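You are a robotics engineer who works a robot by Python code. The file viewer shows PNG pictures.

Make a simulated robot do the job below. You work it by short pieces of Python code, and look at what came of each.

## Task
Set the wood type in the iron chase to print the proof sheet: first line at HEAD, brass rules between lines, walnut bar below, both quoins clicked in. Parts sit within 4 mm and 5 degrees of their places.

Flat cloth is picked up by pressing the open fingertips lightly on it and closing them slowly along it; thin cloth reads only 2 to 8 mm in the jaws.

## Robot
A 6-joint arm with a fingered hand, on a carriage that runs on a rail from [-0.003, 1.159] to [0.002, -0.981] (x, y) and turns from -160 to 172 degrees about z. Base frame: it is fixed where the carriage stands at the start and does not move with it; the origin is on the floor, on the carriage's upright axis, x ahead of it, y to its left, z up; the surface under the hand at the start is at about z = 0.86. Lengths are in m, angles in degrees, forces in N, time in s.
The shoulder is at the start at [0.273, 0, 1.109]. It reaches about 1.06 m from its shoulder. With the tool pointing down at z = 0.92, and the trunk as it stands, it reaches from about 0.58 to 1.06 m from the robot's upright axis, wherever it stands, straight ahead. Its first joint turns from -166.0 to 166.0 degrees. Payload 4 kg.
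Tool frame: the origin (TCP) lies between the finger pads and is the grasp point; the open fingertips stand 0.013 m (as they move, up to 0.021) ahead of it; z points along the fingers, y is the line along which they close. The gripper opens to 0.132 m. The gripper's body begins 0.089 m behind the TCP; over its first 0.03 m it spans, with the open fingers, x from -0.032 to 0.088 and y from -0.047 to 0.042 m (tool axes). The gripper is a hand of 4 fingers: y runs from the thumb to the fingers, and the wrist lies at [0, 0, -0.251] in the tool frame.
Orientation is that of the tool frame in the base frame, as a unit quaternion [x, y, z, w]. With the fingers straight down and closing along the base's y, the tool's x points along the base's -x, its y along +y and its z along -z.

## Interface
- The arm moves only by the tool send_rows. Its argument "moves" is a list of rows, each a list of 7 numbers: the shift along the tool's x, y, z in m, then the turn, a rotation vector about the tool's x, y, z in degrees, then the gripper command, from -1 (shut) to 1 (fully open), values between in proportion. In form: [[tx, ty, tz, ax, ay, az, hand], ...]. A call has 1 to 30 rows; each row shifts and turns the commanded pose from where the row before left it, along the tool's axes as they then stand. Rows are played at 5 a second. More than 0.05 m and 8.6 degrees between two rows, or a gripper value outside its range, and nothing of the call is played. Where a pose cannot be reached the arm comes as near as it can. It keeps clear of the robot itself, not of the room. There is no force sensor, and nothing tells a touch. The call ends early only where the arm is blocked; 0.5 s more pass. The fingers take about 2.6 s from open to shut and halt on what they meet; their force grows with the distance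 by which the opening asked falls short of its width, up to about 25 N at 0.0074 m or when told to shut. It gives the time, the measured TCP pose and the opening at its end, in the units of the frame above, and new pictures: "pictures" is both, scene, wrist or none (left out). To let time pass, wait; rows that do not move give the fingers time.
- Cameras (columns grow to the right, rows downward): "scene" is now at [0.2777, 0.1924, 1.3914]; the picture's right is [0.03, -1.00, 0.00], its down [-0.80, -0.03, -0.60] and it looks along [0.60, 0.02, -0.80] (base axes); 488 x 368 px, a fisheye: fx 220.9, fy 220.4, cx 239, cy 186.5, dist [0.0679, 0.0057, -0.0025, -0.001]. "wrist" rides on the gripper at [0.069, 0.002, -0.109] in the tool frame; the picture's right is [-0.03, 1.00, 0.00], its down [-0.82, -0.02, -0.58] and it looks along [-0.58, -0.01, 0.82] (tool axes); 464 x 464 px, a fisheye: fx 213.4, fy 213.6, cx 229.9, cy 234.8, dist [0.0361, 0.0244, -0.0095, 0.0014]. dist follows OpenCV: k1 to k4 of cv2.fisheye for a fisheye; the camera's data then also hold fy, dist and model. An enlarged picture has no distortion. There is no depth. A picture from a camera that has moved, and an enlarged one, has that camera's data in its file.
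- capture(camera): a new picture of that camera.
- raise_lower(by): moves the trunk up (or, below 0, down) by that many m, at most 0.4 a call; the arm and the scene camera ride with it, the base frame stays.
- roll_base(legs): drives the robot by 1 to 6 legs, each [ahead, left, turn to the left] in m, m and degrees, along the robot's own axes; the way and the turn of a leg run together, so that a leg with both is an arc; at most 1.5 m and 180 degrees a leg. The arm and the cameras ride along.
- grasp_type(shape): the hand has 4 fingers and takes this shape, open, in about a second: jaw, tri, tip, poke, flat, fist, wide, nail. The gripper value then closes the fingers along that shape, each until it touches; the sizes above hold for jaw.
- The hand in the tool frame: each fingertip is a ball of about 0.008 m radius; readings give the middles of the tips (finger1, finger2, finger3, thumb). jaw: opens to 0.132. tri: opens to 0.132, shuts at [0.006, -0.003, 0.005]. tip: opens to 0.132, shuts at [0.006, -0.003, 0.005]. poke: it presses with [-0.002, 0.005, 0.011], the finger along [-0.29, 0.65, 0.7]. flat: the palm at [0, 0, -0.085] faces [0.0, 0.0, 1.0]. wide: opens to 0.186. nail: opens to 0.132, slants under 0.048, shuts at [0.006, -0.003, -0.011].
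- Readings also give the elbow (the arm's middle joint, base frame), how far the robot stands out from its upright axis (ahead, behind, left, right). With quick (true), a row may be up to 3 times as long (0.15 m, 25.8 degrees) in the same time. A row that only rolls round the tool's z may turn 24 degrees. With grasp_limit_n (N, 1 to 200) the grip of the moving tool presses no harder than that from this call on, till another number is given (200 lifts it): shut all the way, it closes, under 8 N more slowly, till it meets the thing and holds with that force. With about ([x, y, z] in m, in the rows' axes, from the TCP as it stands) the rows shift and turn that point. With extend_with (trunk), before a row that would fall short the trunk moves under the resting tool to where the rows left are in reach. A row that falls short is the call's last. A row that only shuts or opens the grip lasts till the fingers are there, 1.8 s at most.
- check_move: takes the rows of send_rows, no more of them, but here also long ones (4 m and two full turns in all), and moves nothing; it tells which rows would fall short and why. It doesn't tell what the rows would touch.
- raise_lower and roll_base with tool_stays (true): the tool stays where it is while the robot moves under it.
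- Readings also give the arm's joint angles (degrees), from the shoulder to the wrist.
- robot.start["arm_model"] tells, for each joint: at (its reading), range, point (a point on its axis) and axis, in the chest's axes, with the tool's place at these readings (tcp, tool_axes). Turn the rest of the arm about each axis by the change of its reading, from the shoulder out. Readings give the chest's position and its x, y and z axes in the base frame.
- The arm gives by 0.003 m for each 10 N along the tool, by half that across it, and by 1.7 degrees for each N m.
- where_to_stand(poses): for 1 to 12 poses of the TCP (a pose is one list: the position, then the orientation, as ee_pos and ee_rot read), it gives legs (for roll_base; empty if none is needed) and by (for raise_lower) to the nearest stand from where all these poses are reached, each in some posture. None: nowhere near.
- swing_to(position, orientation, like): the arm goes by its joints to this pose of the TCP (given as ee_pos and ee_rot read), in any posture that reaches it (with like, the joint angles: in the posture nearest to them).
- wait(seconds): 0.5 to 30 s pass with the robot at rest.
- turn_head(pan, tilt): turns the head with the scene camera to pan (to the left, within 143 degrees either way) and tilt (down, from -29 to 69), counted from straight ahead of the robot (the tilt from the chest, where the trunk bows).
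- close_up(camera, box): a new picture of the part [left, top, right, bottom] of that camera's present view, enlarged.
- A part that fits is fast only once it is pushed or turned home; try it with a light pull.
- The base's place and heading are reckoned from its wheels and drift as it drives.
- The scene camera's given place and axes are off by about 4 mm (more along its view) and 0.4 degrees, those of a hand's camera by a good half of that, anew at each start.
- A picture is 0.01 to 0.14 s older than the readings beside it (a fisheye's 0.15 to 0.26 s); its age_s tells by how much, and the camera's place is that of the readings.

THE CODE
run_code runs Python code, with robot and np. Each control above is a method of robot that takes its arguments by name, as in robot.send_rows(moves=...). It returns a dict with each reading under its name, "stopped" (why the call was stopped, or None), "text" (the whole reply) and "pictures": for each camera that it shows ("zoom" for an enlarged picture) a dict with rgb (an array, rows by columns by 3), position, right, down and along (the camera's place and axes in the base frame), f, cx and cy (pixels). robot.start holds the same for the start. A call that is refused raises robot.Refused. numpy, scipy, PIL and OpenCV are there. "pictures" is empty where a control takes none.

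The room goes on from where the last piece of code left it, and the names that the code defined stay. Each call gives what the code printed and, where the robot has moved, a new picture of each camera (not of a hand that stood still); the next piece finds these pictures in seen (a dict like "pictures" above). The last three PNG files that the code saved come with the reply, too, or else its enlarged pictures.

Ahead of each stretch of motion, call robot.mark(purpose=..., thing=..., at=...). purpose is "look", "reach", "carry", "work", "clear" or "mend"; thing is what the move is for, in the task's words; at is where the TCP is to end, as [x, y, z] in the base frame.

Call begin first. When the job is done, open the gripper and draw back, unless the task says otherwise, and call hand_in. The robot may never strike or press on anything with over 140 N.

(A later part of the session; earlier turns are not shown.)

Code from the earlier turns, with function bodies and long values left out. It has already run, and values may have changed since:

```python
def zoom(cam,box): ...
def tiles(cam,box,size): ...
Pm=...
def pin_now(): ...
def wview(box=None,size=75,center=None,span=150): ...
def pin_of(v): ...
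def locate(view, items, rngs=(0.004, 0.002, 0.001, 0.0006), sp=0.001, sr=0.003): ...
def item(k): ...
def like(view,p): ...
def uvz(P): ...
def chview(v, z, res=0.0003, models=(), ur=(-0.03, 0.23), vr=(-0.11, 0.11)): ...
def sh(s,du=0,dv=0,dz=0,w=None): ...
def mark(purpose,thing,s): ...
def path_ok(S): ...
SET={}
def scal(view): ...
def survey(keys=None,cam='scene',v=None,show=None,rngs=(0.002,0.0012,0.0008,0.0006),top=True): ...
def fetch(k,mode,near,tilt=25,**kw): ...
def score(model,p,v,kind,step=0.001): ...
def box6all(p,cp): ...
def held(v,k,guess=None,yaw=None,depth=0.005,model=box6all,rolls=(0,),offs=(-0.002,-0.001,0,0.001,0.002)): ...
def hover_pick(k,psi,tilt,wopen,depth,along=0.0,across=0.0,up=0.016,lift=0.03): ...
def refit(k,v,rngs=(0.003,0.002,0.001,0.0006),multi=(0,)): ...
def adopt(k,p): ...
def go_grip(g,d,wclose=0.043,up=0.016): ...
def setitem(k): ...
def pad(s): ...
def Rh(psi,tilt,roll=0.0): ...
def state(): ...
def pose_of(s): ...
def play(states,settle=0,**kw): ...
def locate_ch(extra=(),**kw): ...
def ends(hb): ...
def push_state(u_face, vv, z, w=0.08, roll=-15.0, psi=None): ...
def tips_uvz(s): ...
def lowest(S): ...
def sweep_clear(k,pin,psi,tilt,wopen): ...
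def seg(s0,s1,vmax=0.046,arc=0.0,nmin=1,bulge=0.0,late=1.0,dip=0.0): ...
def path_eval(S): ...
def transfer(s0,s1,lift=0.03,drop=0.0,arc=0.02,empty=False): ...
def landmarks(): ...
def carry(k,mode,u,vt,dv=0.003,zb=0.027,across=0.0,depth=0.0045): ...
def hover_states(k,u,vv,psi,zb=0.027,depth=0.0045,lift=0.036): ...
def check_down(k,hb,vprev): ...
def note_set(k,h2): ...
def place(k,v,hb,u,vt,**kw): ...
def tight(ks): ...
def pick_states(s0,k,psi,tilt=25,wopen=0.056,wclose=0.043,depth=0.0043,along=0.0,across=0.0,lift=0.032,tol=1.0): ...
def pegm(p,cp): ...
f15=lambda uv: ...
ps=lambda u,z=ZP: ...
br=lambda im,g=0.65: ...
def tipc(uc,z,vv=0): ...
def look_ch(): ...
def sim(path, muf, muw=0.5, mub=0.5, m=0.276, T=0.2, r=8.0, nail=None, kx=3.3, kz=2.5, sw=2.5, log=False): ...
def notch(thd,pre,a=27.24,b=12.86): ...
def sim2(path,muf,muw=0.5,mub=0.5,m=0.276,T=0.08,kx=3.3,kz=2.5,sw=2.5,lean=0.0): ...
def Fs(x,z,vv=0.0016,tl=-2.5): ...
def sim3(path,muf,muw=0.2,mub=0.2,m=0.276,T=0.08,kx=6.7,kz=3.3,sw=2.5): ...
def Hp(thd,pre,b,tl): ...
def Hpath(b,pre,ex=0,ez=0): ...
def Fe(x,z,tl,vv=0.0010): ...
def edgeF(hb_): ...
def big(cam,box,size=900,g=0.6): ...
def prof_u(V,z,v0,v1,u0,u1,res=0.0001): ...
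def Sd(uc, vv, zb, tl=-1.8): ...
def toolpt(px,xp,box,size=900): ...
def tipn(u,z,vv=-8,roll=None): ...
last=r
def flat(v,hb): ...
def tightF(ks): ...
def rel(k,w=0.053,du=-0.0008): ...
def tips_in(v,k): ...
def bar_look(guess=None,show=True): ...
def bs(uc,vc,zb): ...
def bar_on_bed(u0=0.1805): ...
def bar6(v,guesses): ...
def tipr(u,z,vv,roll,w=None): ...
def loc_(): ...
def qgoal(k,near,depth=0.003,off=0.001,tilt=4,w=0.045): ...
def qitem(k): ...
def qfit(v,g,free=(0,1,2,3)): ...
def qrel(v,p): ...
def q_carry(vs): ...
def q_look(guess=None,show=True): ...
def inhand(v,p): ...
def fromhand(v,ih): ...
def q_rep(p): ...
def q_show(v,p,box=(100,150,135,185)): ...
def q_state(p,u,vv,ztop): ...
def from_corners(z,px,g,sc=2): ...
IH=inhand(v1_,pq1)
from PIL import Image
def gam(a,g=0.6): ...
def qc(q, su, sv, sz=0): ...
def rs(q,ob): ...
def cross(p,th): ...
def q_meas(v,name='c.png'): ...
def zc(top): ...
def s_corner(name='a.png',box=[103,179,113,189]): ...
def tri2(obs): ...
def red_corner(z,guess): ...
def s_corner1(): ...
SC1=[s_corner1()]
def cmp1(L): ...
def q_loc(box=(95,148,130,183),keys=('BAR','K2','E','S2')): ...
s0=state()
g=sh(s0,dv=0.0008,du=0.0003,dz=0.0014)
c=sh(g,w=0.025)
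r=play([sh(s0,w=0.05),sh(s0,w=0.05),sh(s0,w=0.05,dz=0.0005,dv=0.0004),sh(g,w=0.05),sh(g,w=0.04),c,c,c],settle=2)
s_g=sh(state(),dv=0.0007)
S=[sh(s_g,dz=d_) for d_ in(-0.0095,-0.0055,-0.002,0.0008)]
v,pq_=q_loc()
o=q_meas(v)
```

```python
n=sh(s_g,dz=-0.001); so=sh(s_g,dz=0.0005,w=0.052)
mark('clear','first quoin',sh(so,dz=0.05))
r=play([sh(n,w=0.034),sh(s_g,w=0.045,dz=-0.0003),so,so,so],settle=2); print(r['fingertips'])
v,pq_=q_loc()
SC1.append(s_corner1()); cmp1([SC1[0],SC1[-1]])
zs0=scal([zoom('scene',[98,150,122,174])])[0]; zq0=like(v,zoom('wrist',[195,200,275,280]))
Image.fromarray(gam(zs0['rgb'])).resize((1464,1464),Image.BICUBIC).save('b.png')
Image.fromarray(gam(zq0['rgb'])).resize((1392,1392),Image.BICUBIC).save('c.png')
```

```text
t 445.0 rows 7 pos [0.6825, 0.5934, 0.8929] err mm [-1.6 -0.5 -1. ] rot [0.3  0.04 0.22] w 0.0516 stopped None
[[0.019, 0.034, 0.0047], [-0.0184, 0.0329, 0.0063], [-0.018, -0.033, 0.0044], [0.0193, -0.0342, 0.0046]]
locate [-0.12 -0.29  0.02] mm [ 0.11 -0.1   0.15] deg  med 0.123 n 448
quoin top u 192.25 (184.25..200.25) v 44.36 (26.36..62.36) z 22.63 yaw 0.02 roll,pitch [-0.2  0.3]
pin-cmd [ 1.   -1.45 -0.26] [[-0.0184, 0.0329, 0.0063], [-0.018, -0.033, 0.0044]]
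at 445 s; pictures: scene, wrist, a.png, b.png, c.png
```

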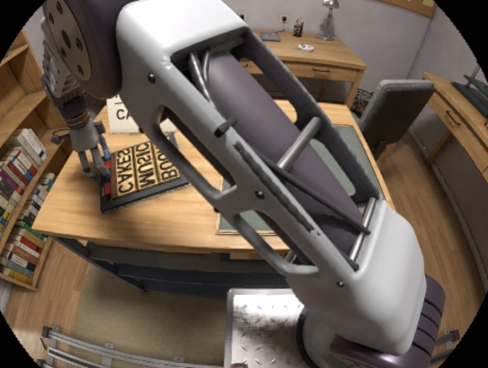

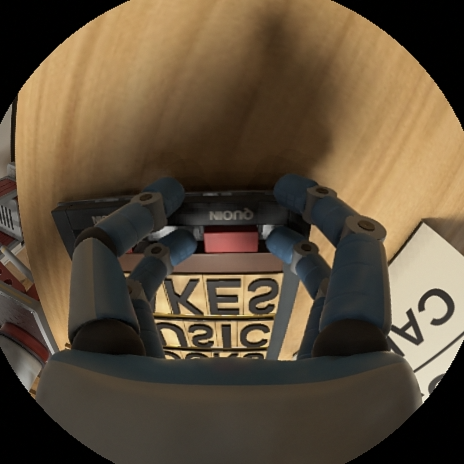

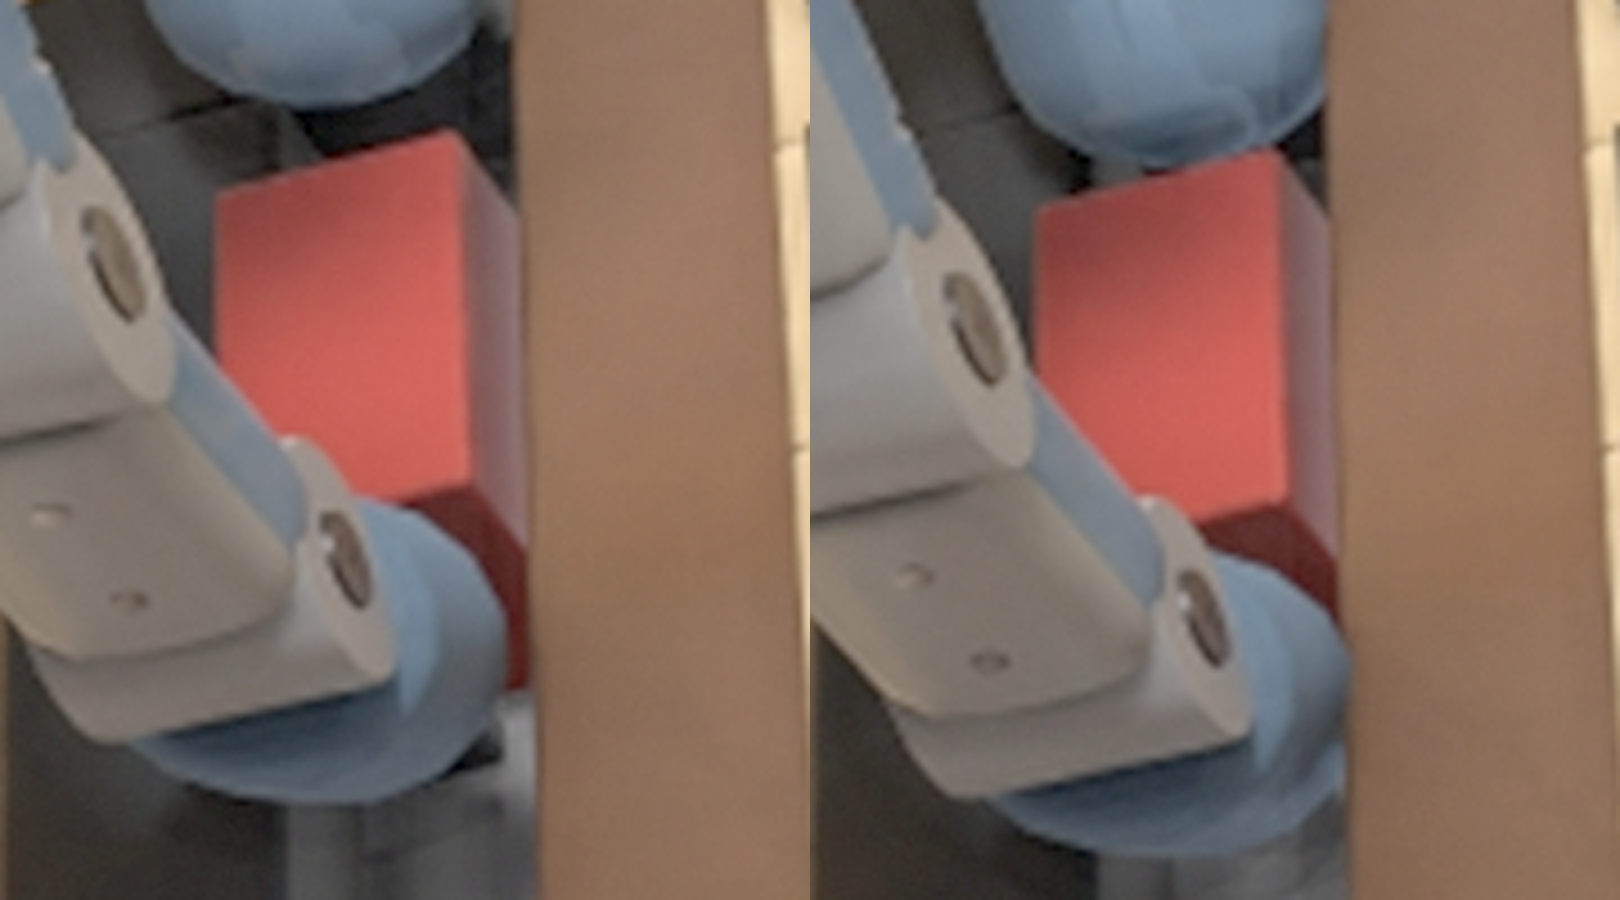

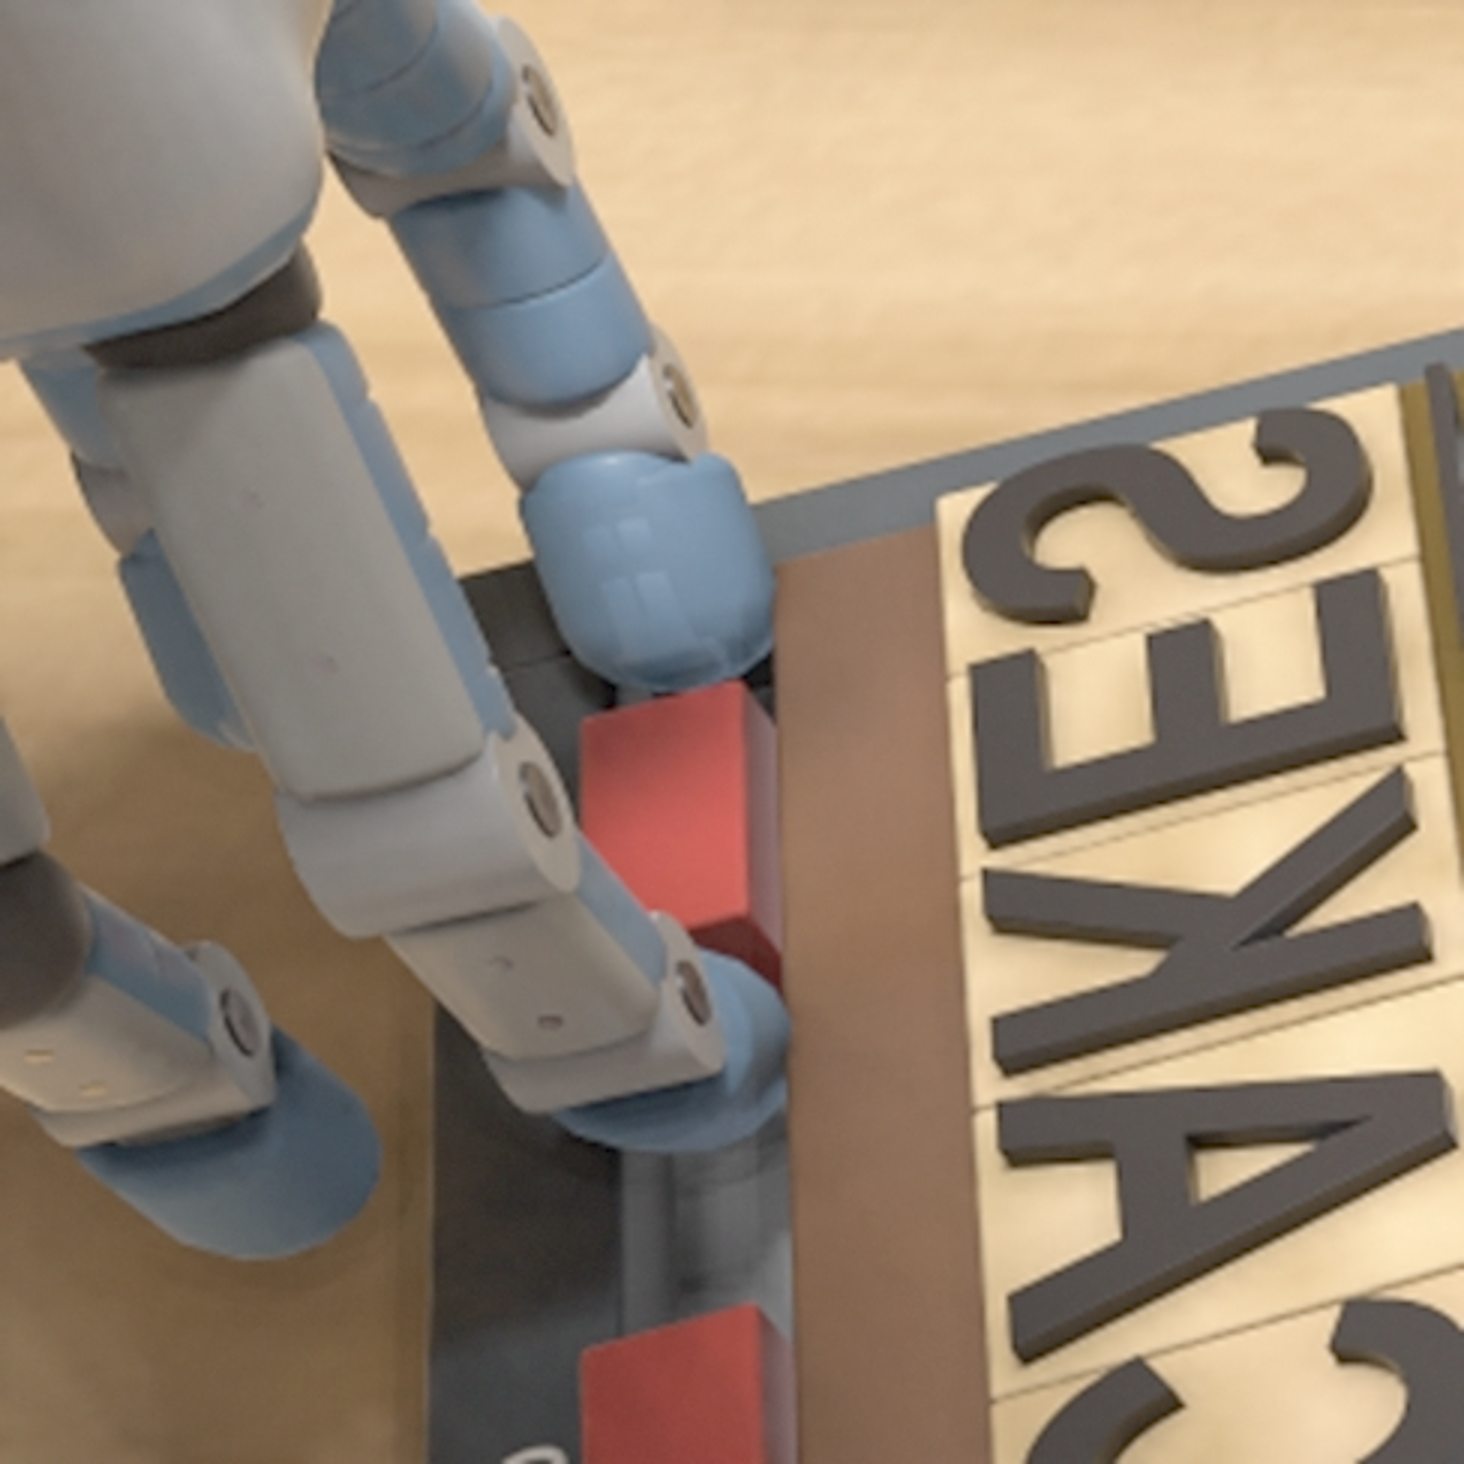

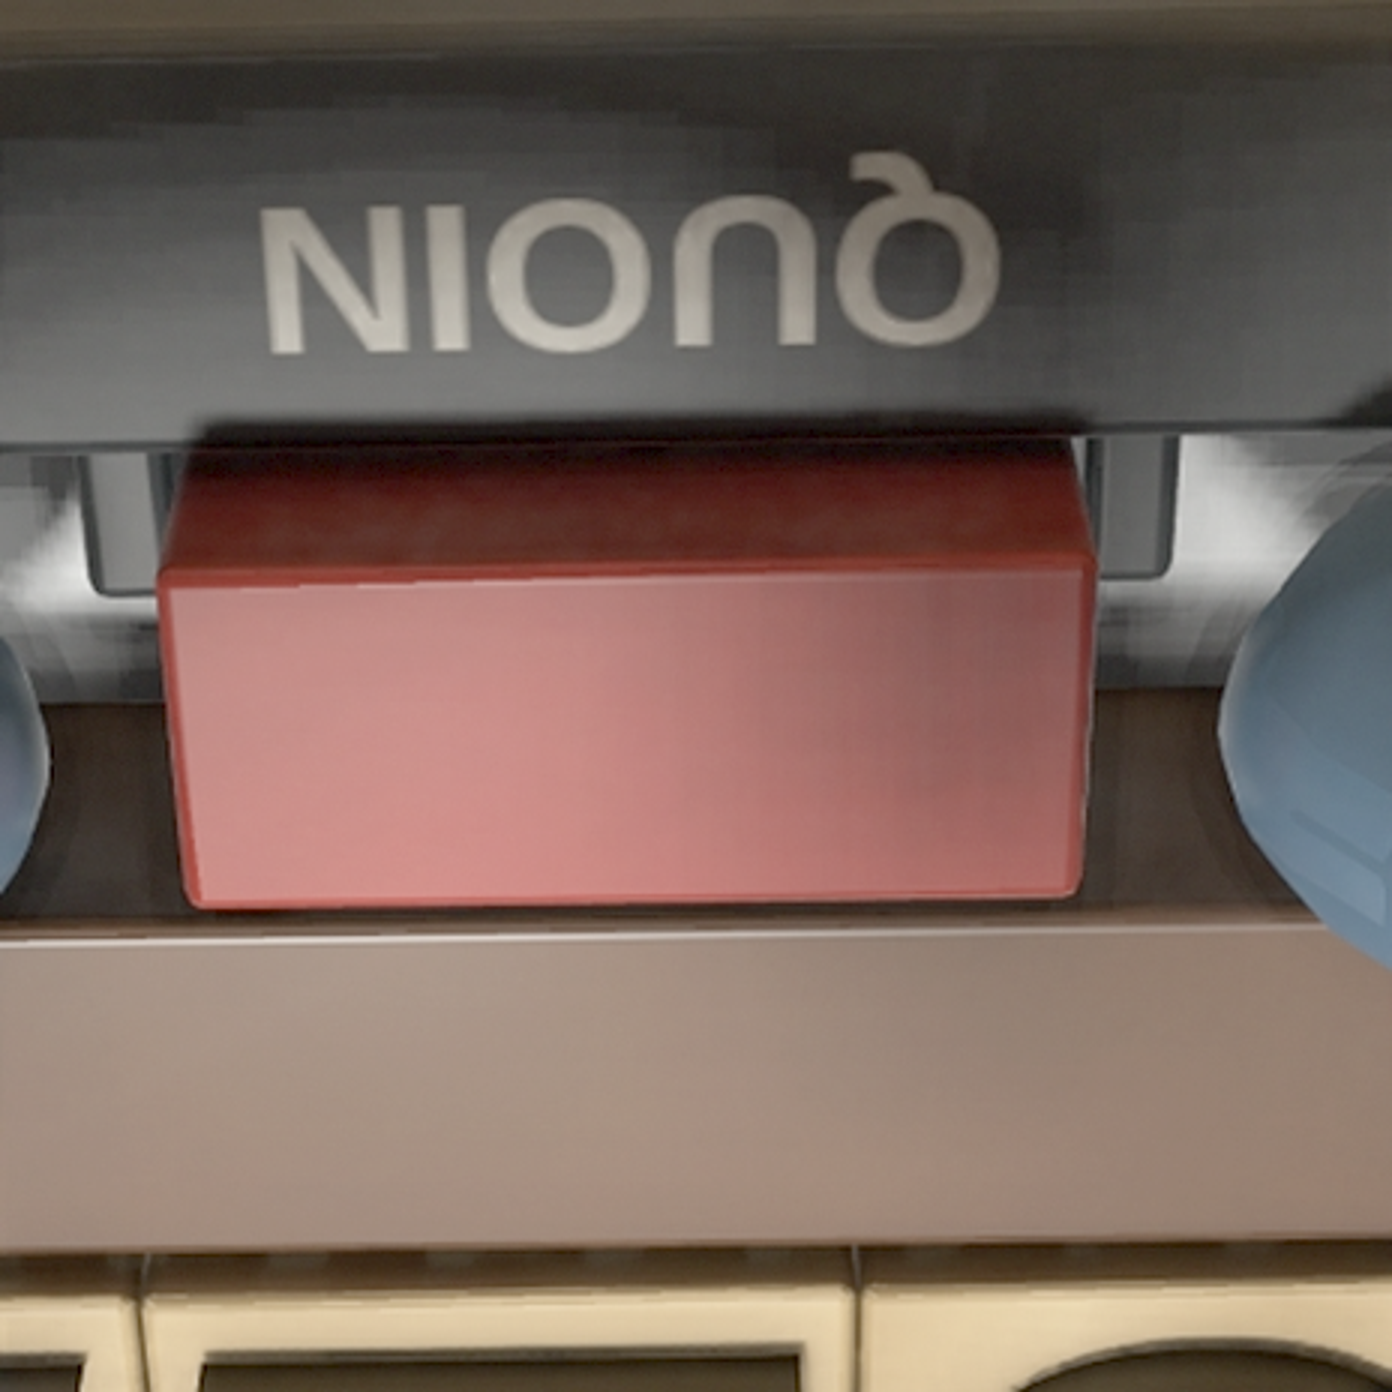

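```python
print('Q1',tri2([(zs0,(741,679)),(zq0,(1080,898))]),tri2([(zs0,(580,721)),(zq0,(1098,553))]),tri2([(zs0,(751,915)),(zq0,(190,913))]))
s0=state()
S=[sh(s0,du=du_,dv=dv_,dz=dz_,w=w_) for du_,dv_,dz_,w_ in((0,0,0.006,0.052),(0,0,0.018,0.052),(0,-0.004,0.040,0.058),(0,-0.015,0.070,0.075),(0,-0.028,0.100,0.095),(0,-0.039,0.125,0.115),(0,-0.045,0.14,0.132))]
assert path_ok(S)
mark('clear','first quoin',S[-1])
r=play(S,settle=4); print(r['fingertips'])
Image.fromarray(big('wrist',[130,130,330,330],1000)).save('b.png')
Image.fromarray(big('scene',[90,120,200,220],1000)).save('a.png')
```

```text
Q1 (array([184.43,  62.51,  19.63]), np.float64(0.2)) (array([200.3 ,  62.48,  19.48]), np.float64(0.5)) (array([184.2 ,  26.77,  19.35]), np.float64(0.1))
joint margins [106.  71.  65. 160.  41. 139.] max step 2.8 min |j6| None end [-58.  36.  68.   3.  74.  33.]
t 447.7 rows 11 pos [0.6415, 0.5752, 1.0332] err mm [-1.4 -0.5 -0.7] rot [0.3  0.04 0.22] w 0.1312 stopped None
[[0.0189, 0.0743, 0.0052], [-0.0182, 0.0757, 0.0063], [-0.0175, -0.074, 0.0052], [0.0196, -0.074, 0.0048]]
at 448 s; pictures: scene, wrist, b.png, a.png
```

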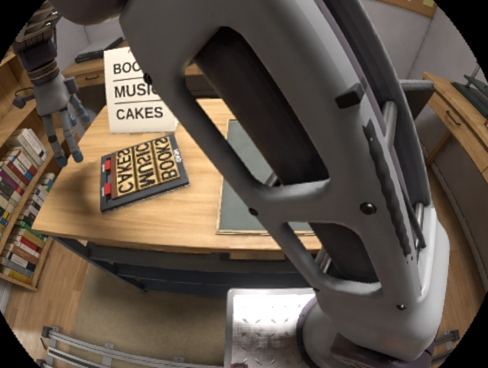

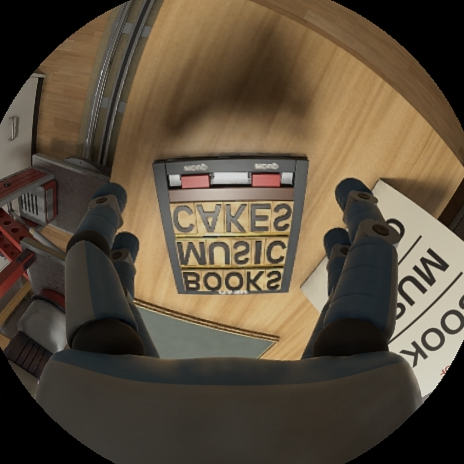

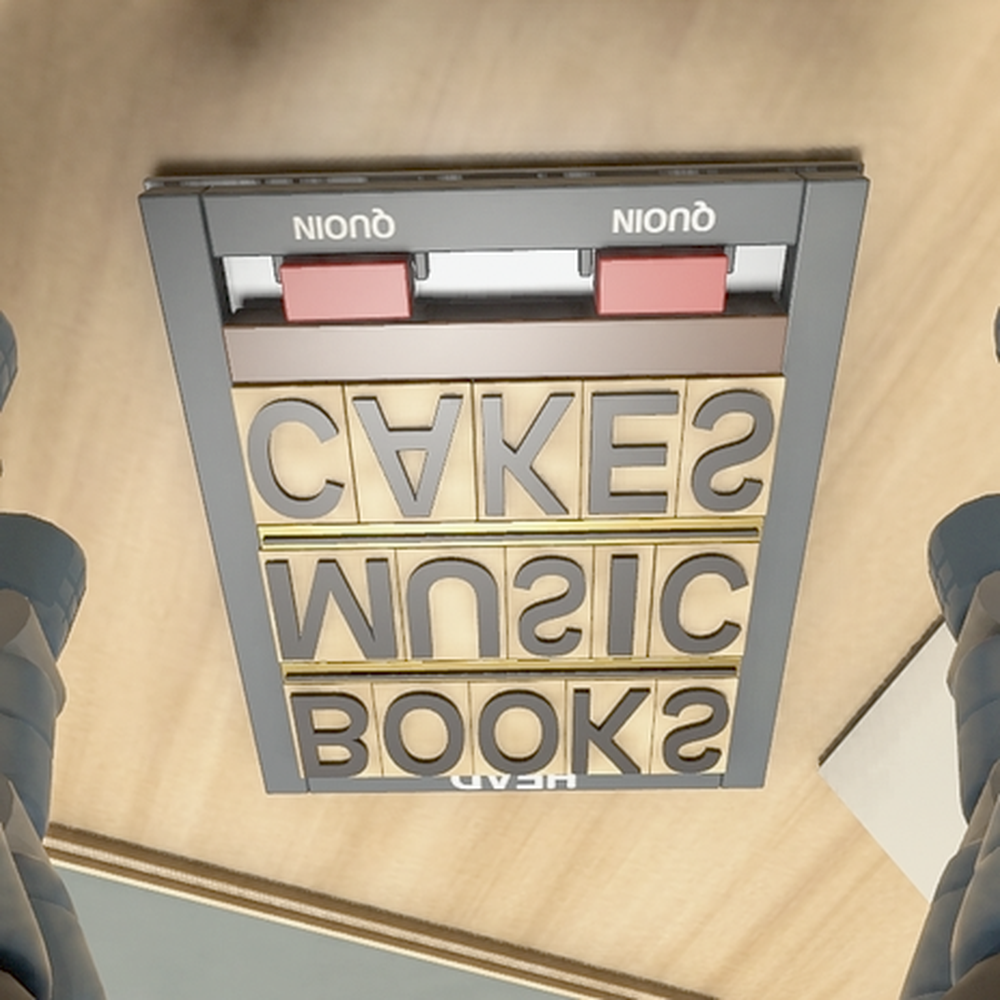

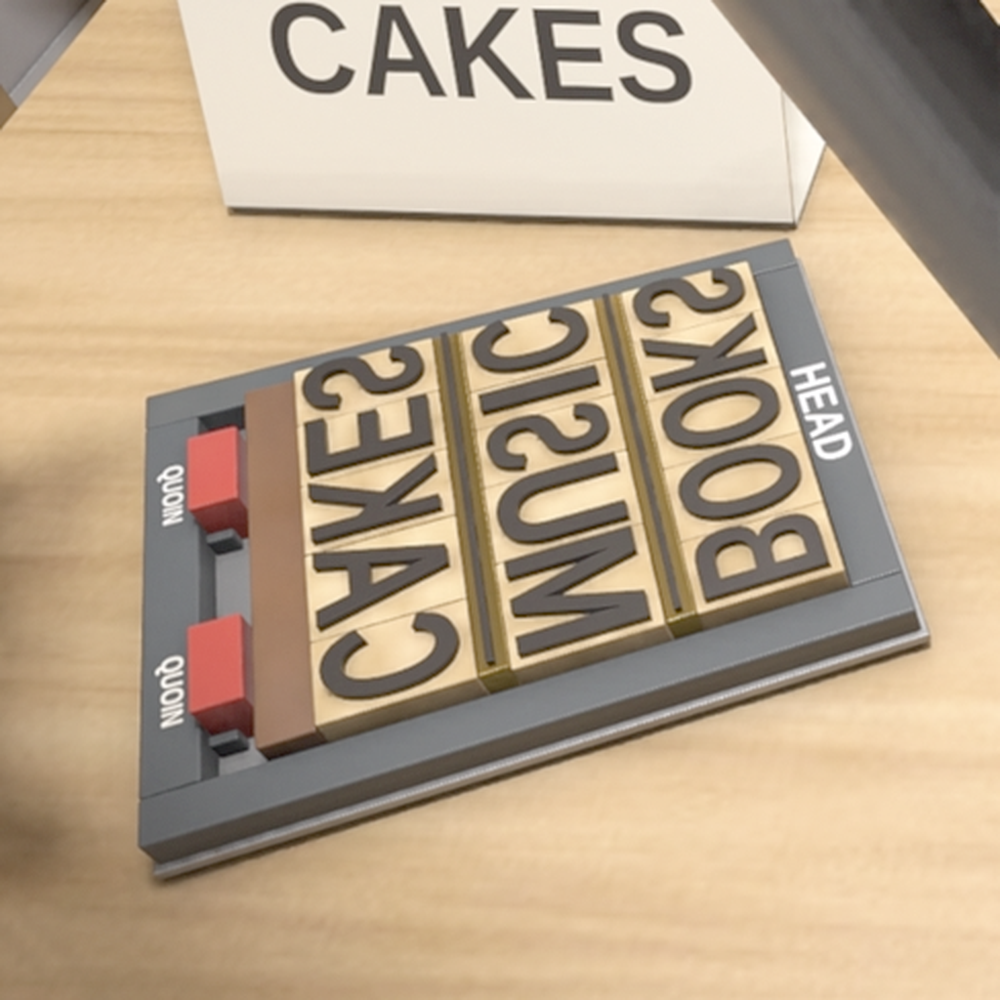

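```python
SET['Q1']=(0.2003,0.04475,0) if False else SET['Q1']; SET['Q2']=(SET['Q1'][0],-0.04475,0)
VS=scal(tiles('scene',[95,130,195,215],42))
survey(v=VS,show='a.png',rngs=(0.001,0.0006))
V=wview([130,130,330,330],size=70); vw=locate(V,[item('CH')],rngs=(0.003,0.002,0.001,0.0006),sp=0.001)
im=chview(vw,Pm['czb']+0.0225) 
im=np.array(im); print(im.shape)
Image.fromarray(gam(im[:,::-1].astype(np.uint8),0.8)).save('b.png')
zp=robot.close_up(camera='wrist',box=[300,170,464,420])['pictures']['zoom']
Image.fromarray(gam(zp['rgb'],0.8)).resize((zp['rgb'].shape[1]*2,zp['rgb'].shape[0]*2)).save('c.png')
```

```text
B   u 24.3 (0.3..48.2) v -67.58 (-83.79..-51.36) yaw 0.11 med 0.04 [20 18 29 18]
O1  u 24.2 (0.3..48.2) v -33.92 (-51.64..-16.20) yaw -0.02 med 0.06 [14 20 25 20]
O2  u 24.2 (0.3..48.1) v 1.48 (-16.24..19.20) yaw 0.09 med 0.06 [14 20 21 20]
K1  u 24.2 (0.3..48.2) v 35.80 (19.38..52.22) yaw 0.08 med 0.08 [24 19 18 19]
S3  u 24.2 (0.3..48.2) v 68.07 (53.41..82.73) yaw 0.23 med 0.06 [15 16 24 16]
R1  u 52.8 (47.8..57.7) v -0.38 (-83.29..82.54) yaw -0.02 med 0.06 [106   3 107   3]
M   u 82.4 (58.5..106.3) v -60.98 (-83.99..-37.98) yaw 0.12 med 0.07 [ 3 27 29 27]
U   u 83.4 (59.5..107.3) v -18.81 (-37.07..-0.56) yaw -0.01 med 0.04 [19 21 29  0]
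S1  u 83.4 (59.5..107.4) v 14.34 (-0.32..29.00) yaw 0.03 med 0.08 [26 16 28  0]
I   u 83.5 (59.6..107.4) v 38.18 (28.20..48.15) yaw -0.09 med 0.05 [29 10 26  0]
C2  u 82.4 (58.5..106.3) v 66.13 (49.19..83.07) yaw 0.14 med 0.07 [22 19 29 19]
S2  u 140.3 (116.4..164.2) v 69.52 (54.86..84.18) yaw -0.32 med 0.09 [16 16 26 16]
R2  u 111.8 (106.9..116.8) v 0.35 (-82.57..83.27) yaw -0.03 med 0.10 [107   3 104   2]
E   u 140.3 (116.4..164.2) v 38.05 (22.61..53.49) yaw 0.26 med 0.06 [20 17 27 17]
K2  u 140.3 (116.4..164.2) v 5.79 (-10.63..22.21) yaw 0.03 med 0.07 [28 19 26 19]
A   u 140.3 (116.4..164.2) v -29.01 (-48.24..-9.78) yaw 0.05 med 0.06 [29 22 29 22]
C1  u 140.3 (116.4..164.2) v -66.13 (-83.06..-49.19) yaw 0.22 med 0.05 [26 19 29 19]
BAR u 173.8 (164.9..182.7) v -0.01 (-82.86..82.85) yaw -0.01 med 0.07 [ 88   9 107   9]
Q1  u 192.1 (184.1..200.1) v 44.50 (26.57..62.43) yaw -0.07 med 0.06 [21  7 21  7]
Q2  u 192.1 (184.2..200.1) v -45.36 (-63.28..-27.43) yaw 0.33 med 0.05 [21  7 21  7]
locate [ 0.71  0.2  -1.49] mm [-0.03 -0.09  0.02] deg  med 0.075 n 436
(867, 734, 3)
at 448 s; pictures: a.png, b.png, c.png
```

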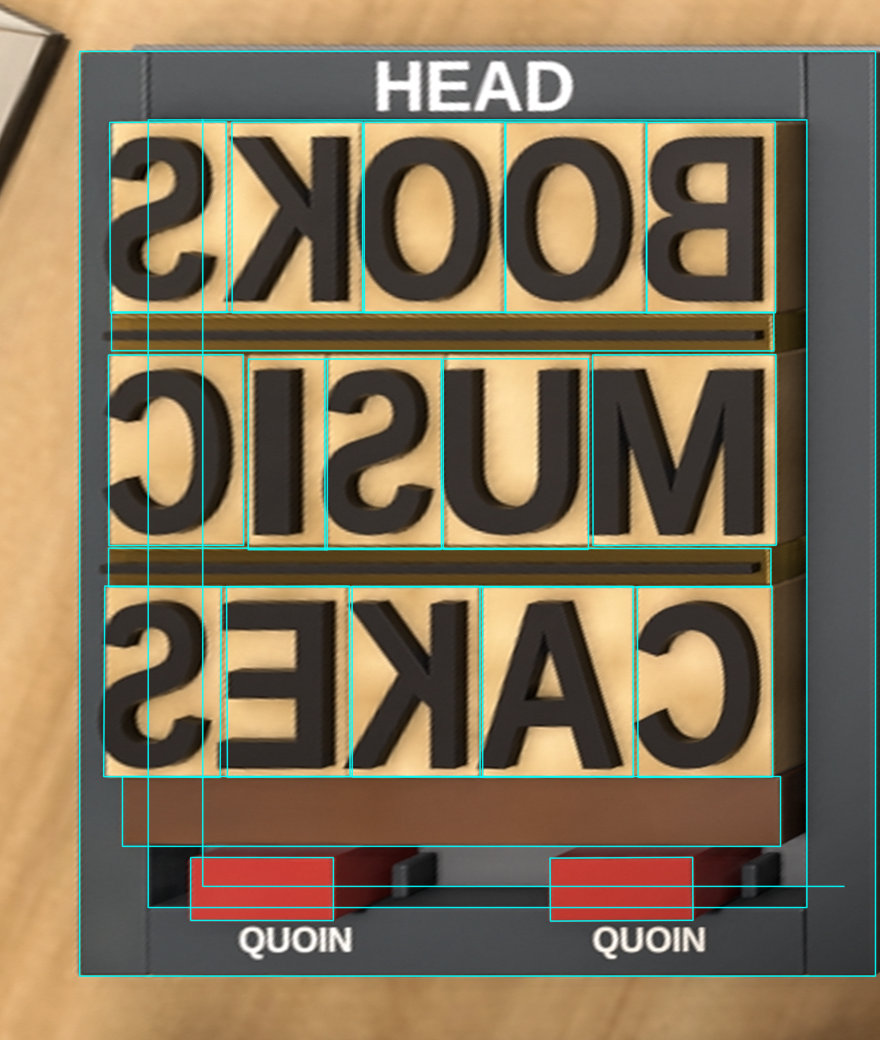

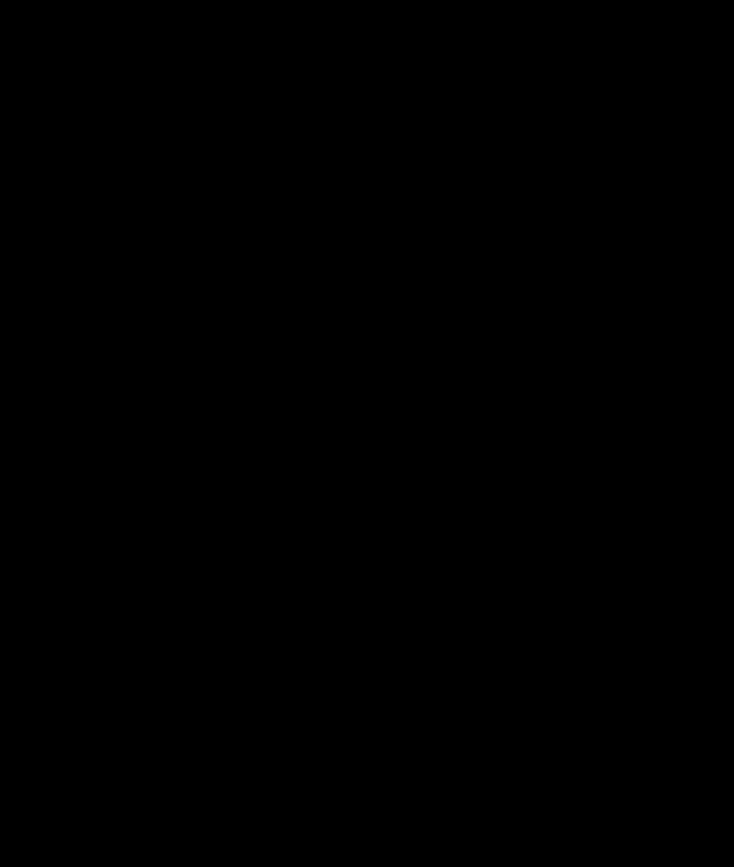

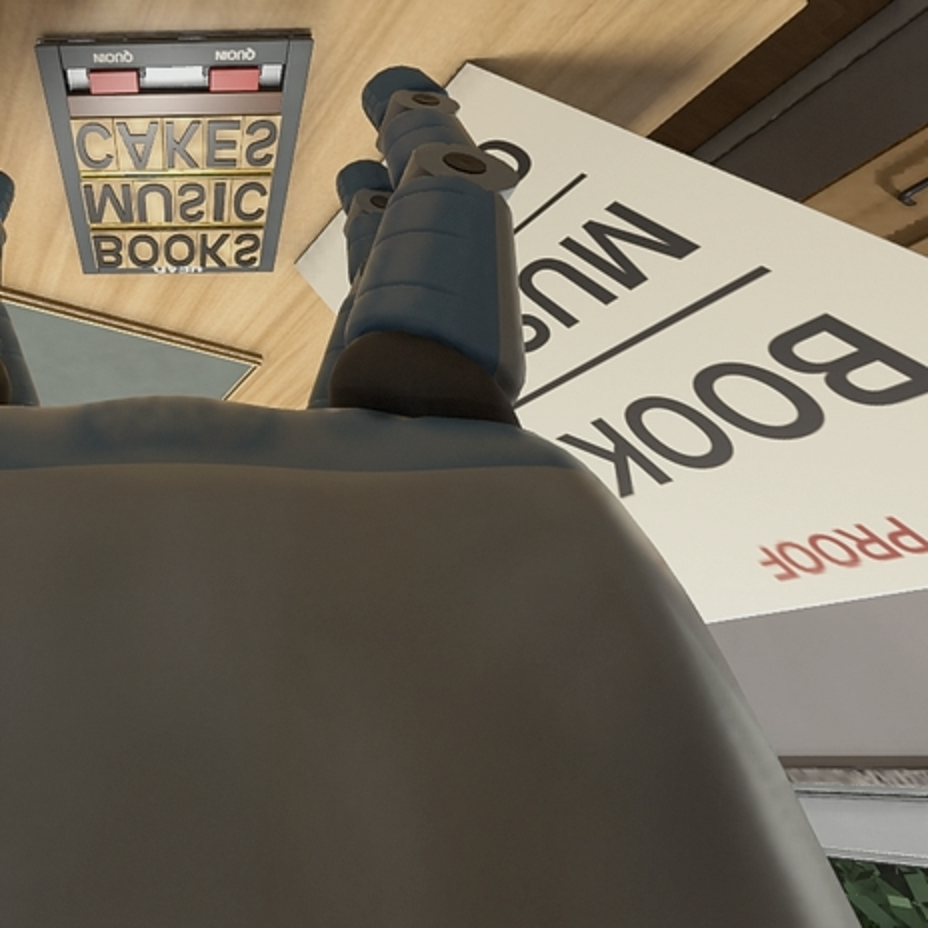

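```python
im=np.array(chview(vw,0.0228,res=0.00025))
Image.fromarray(gam(im[:,::-1].astype(np.uint8),0.8)).save('b.png')
```

```text
at 448 s; pictures: b.png
```

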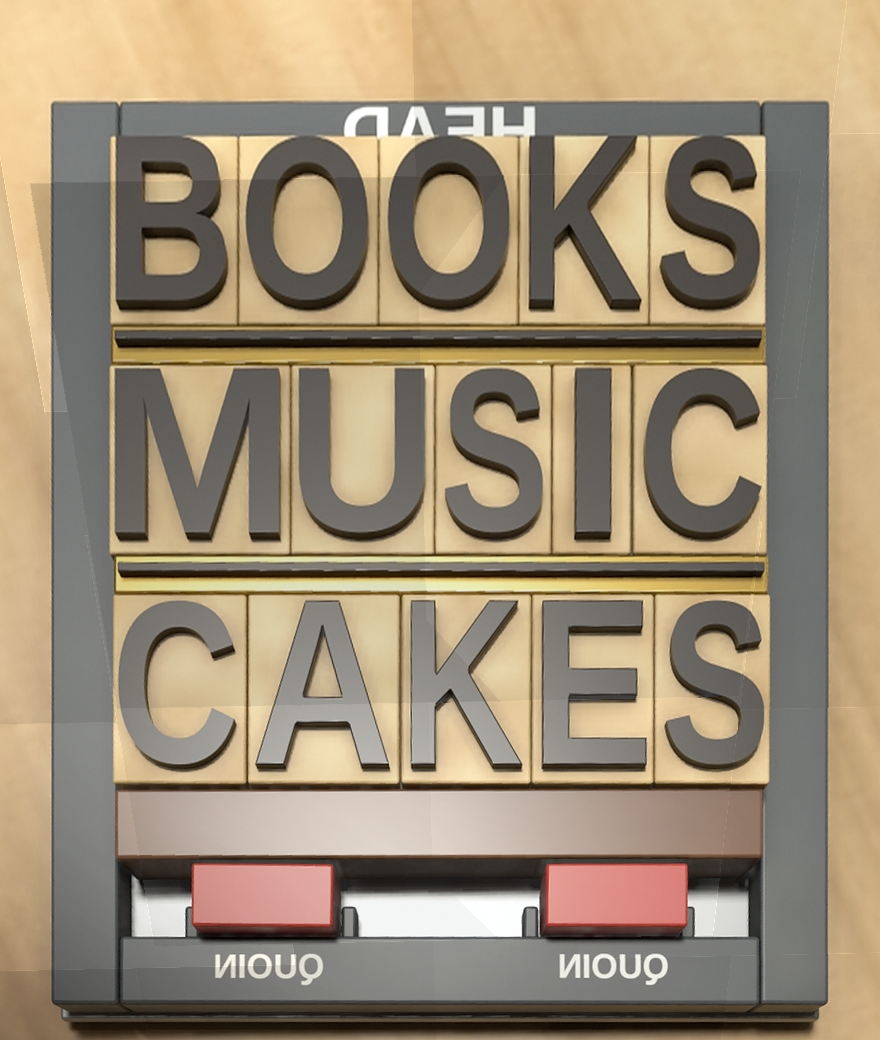

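Request:
hand_in()

```text
Handed in.
```

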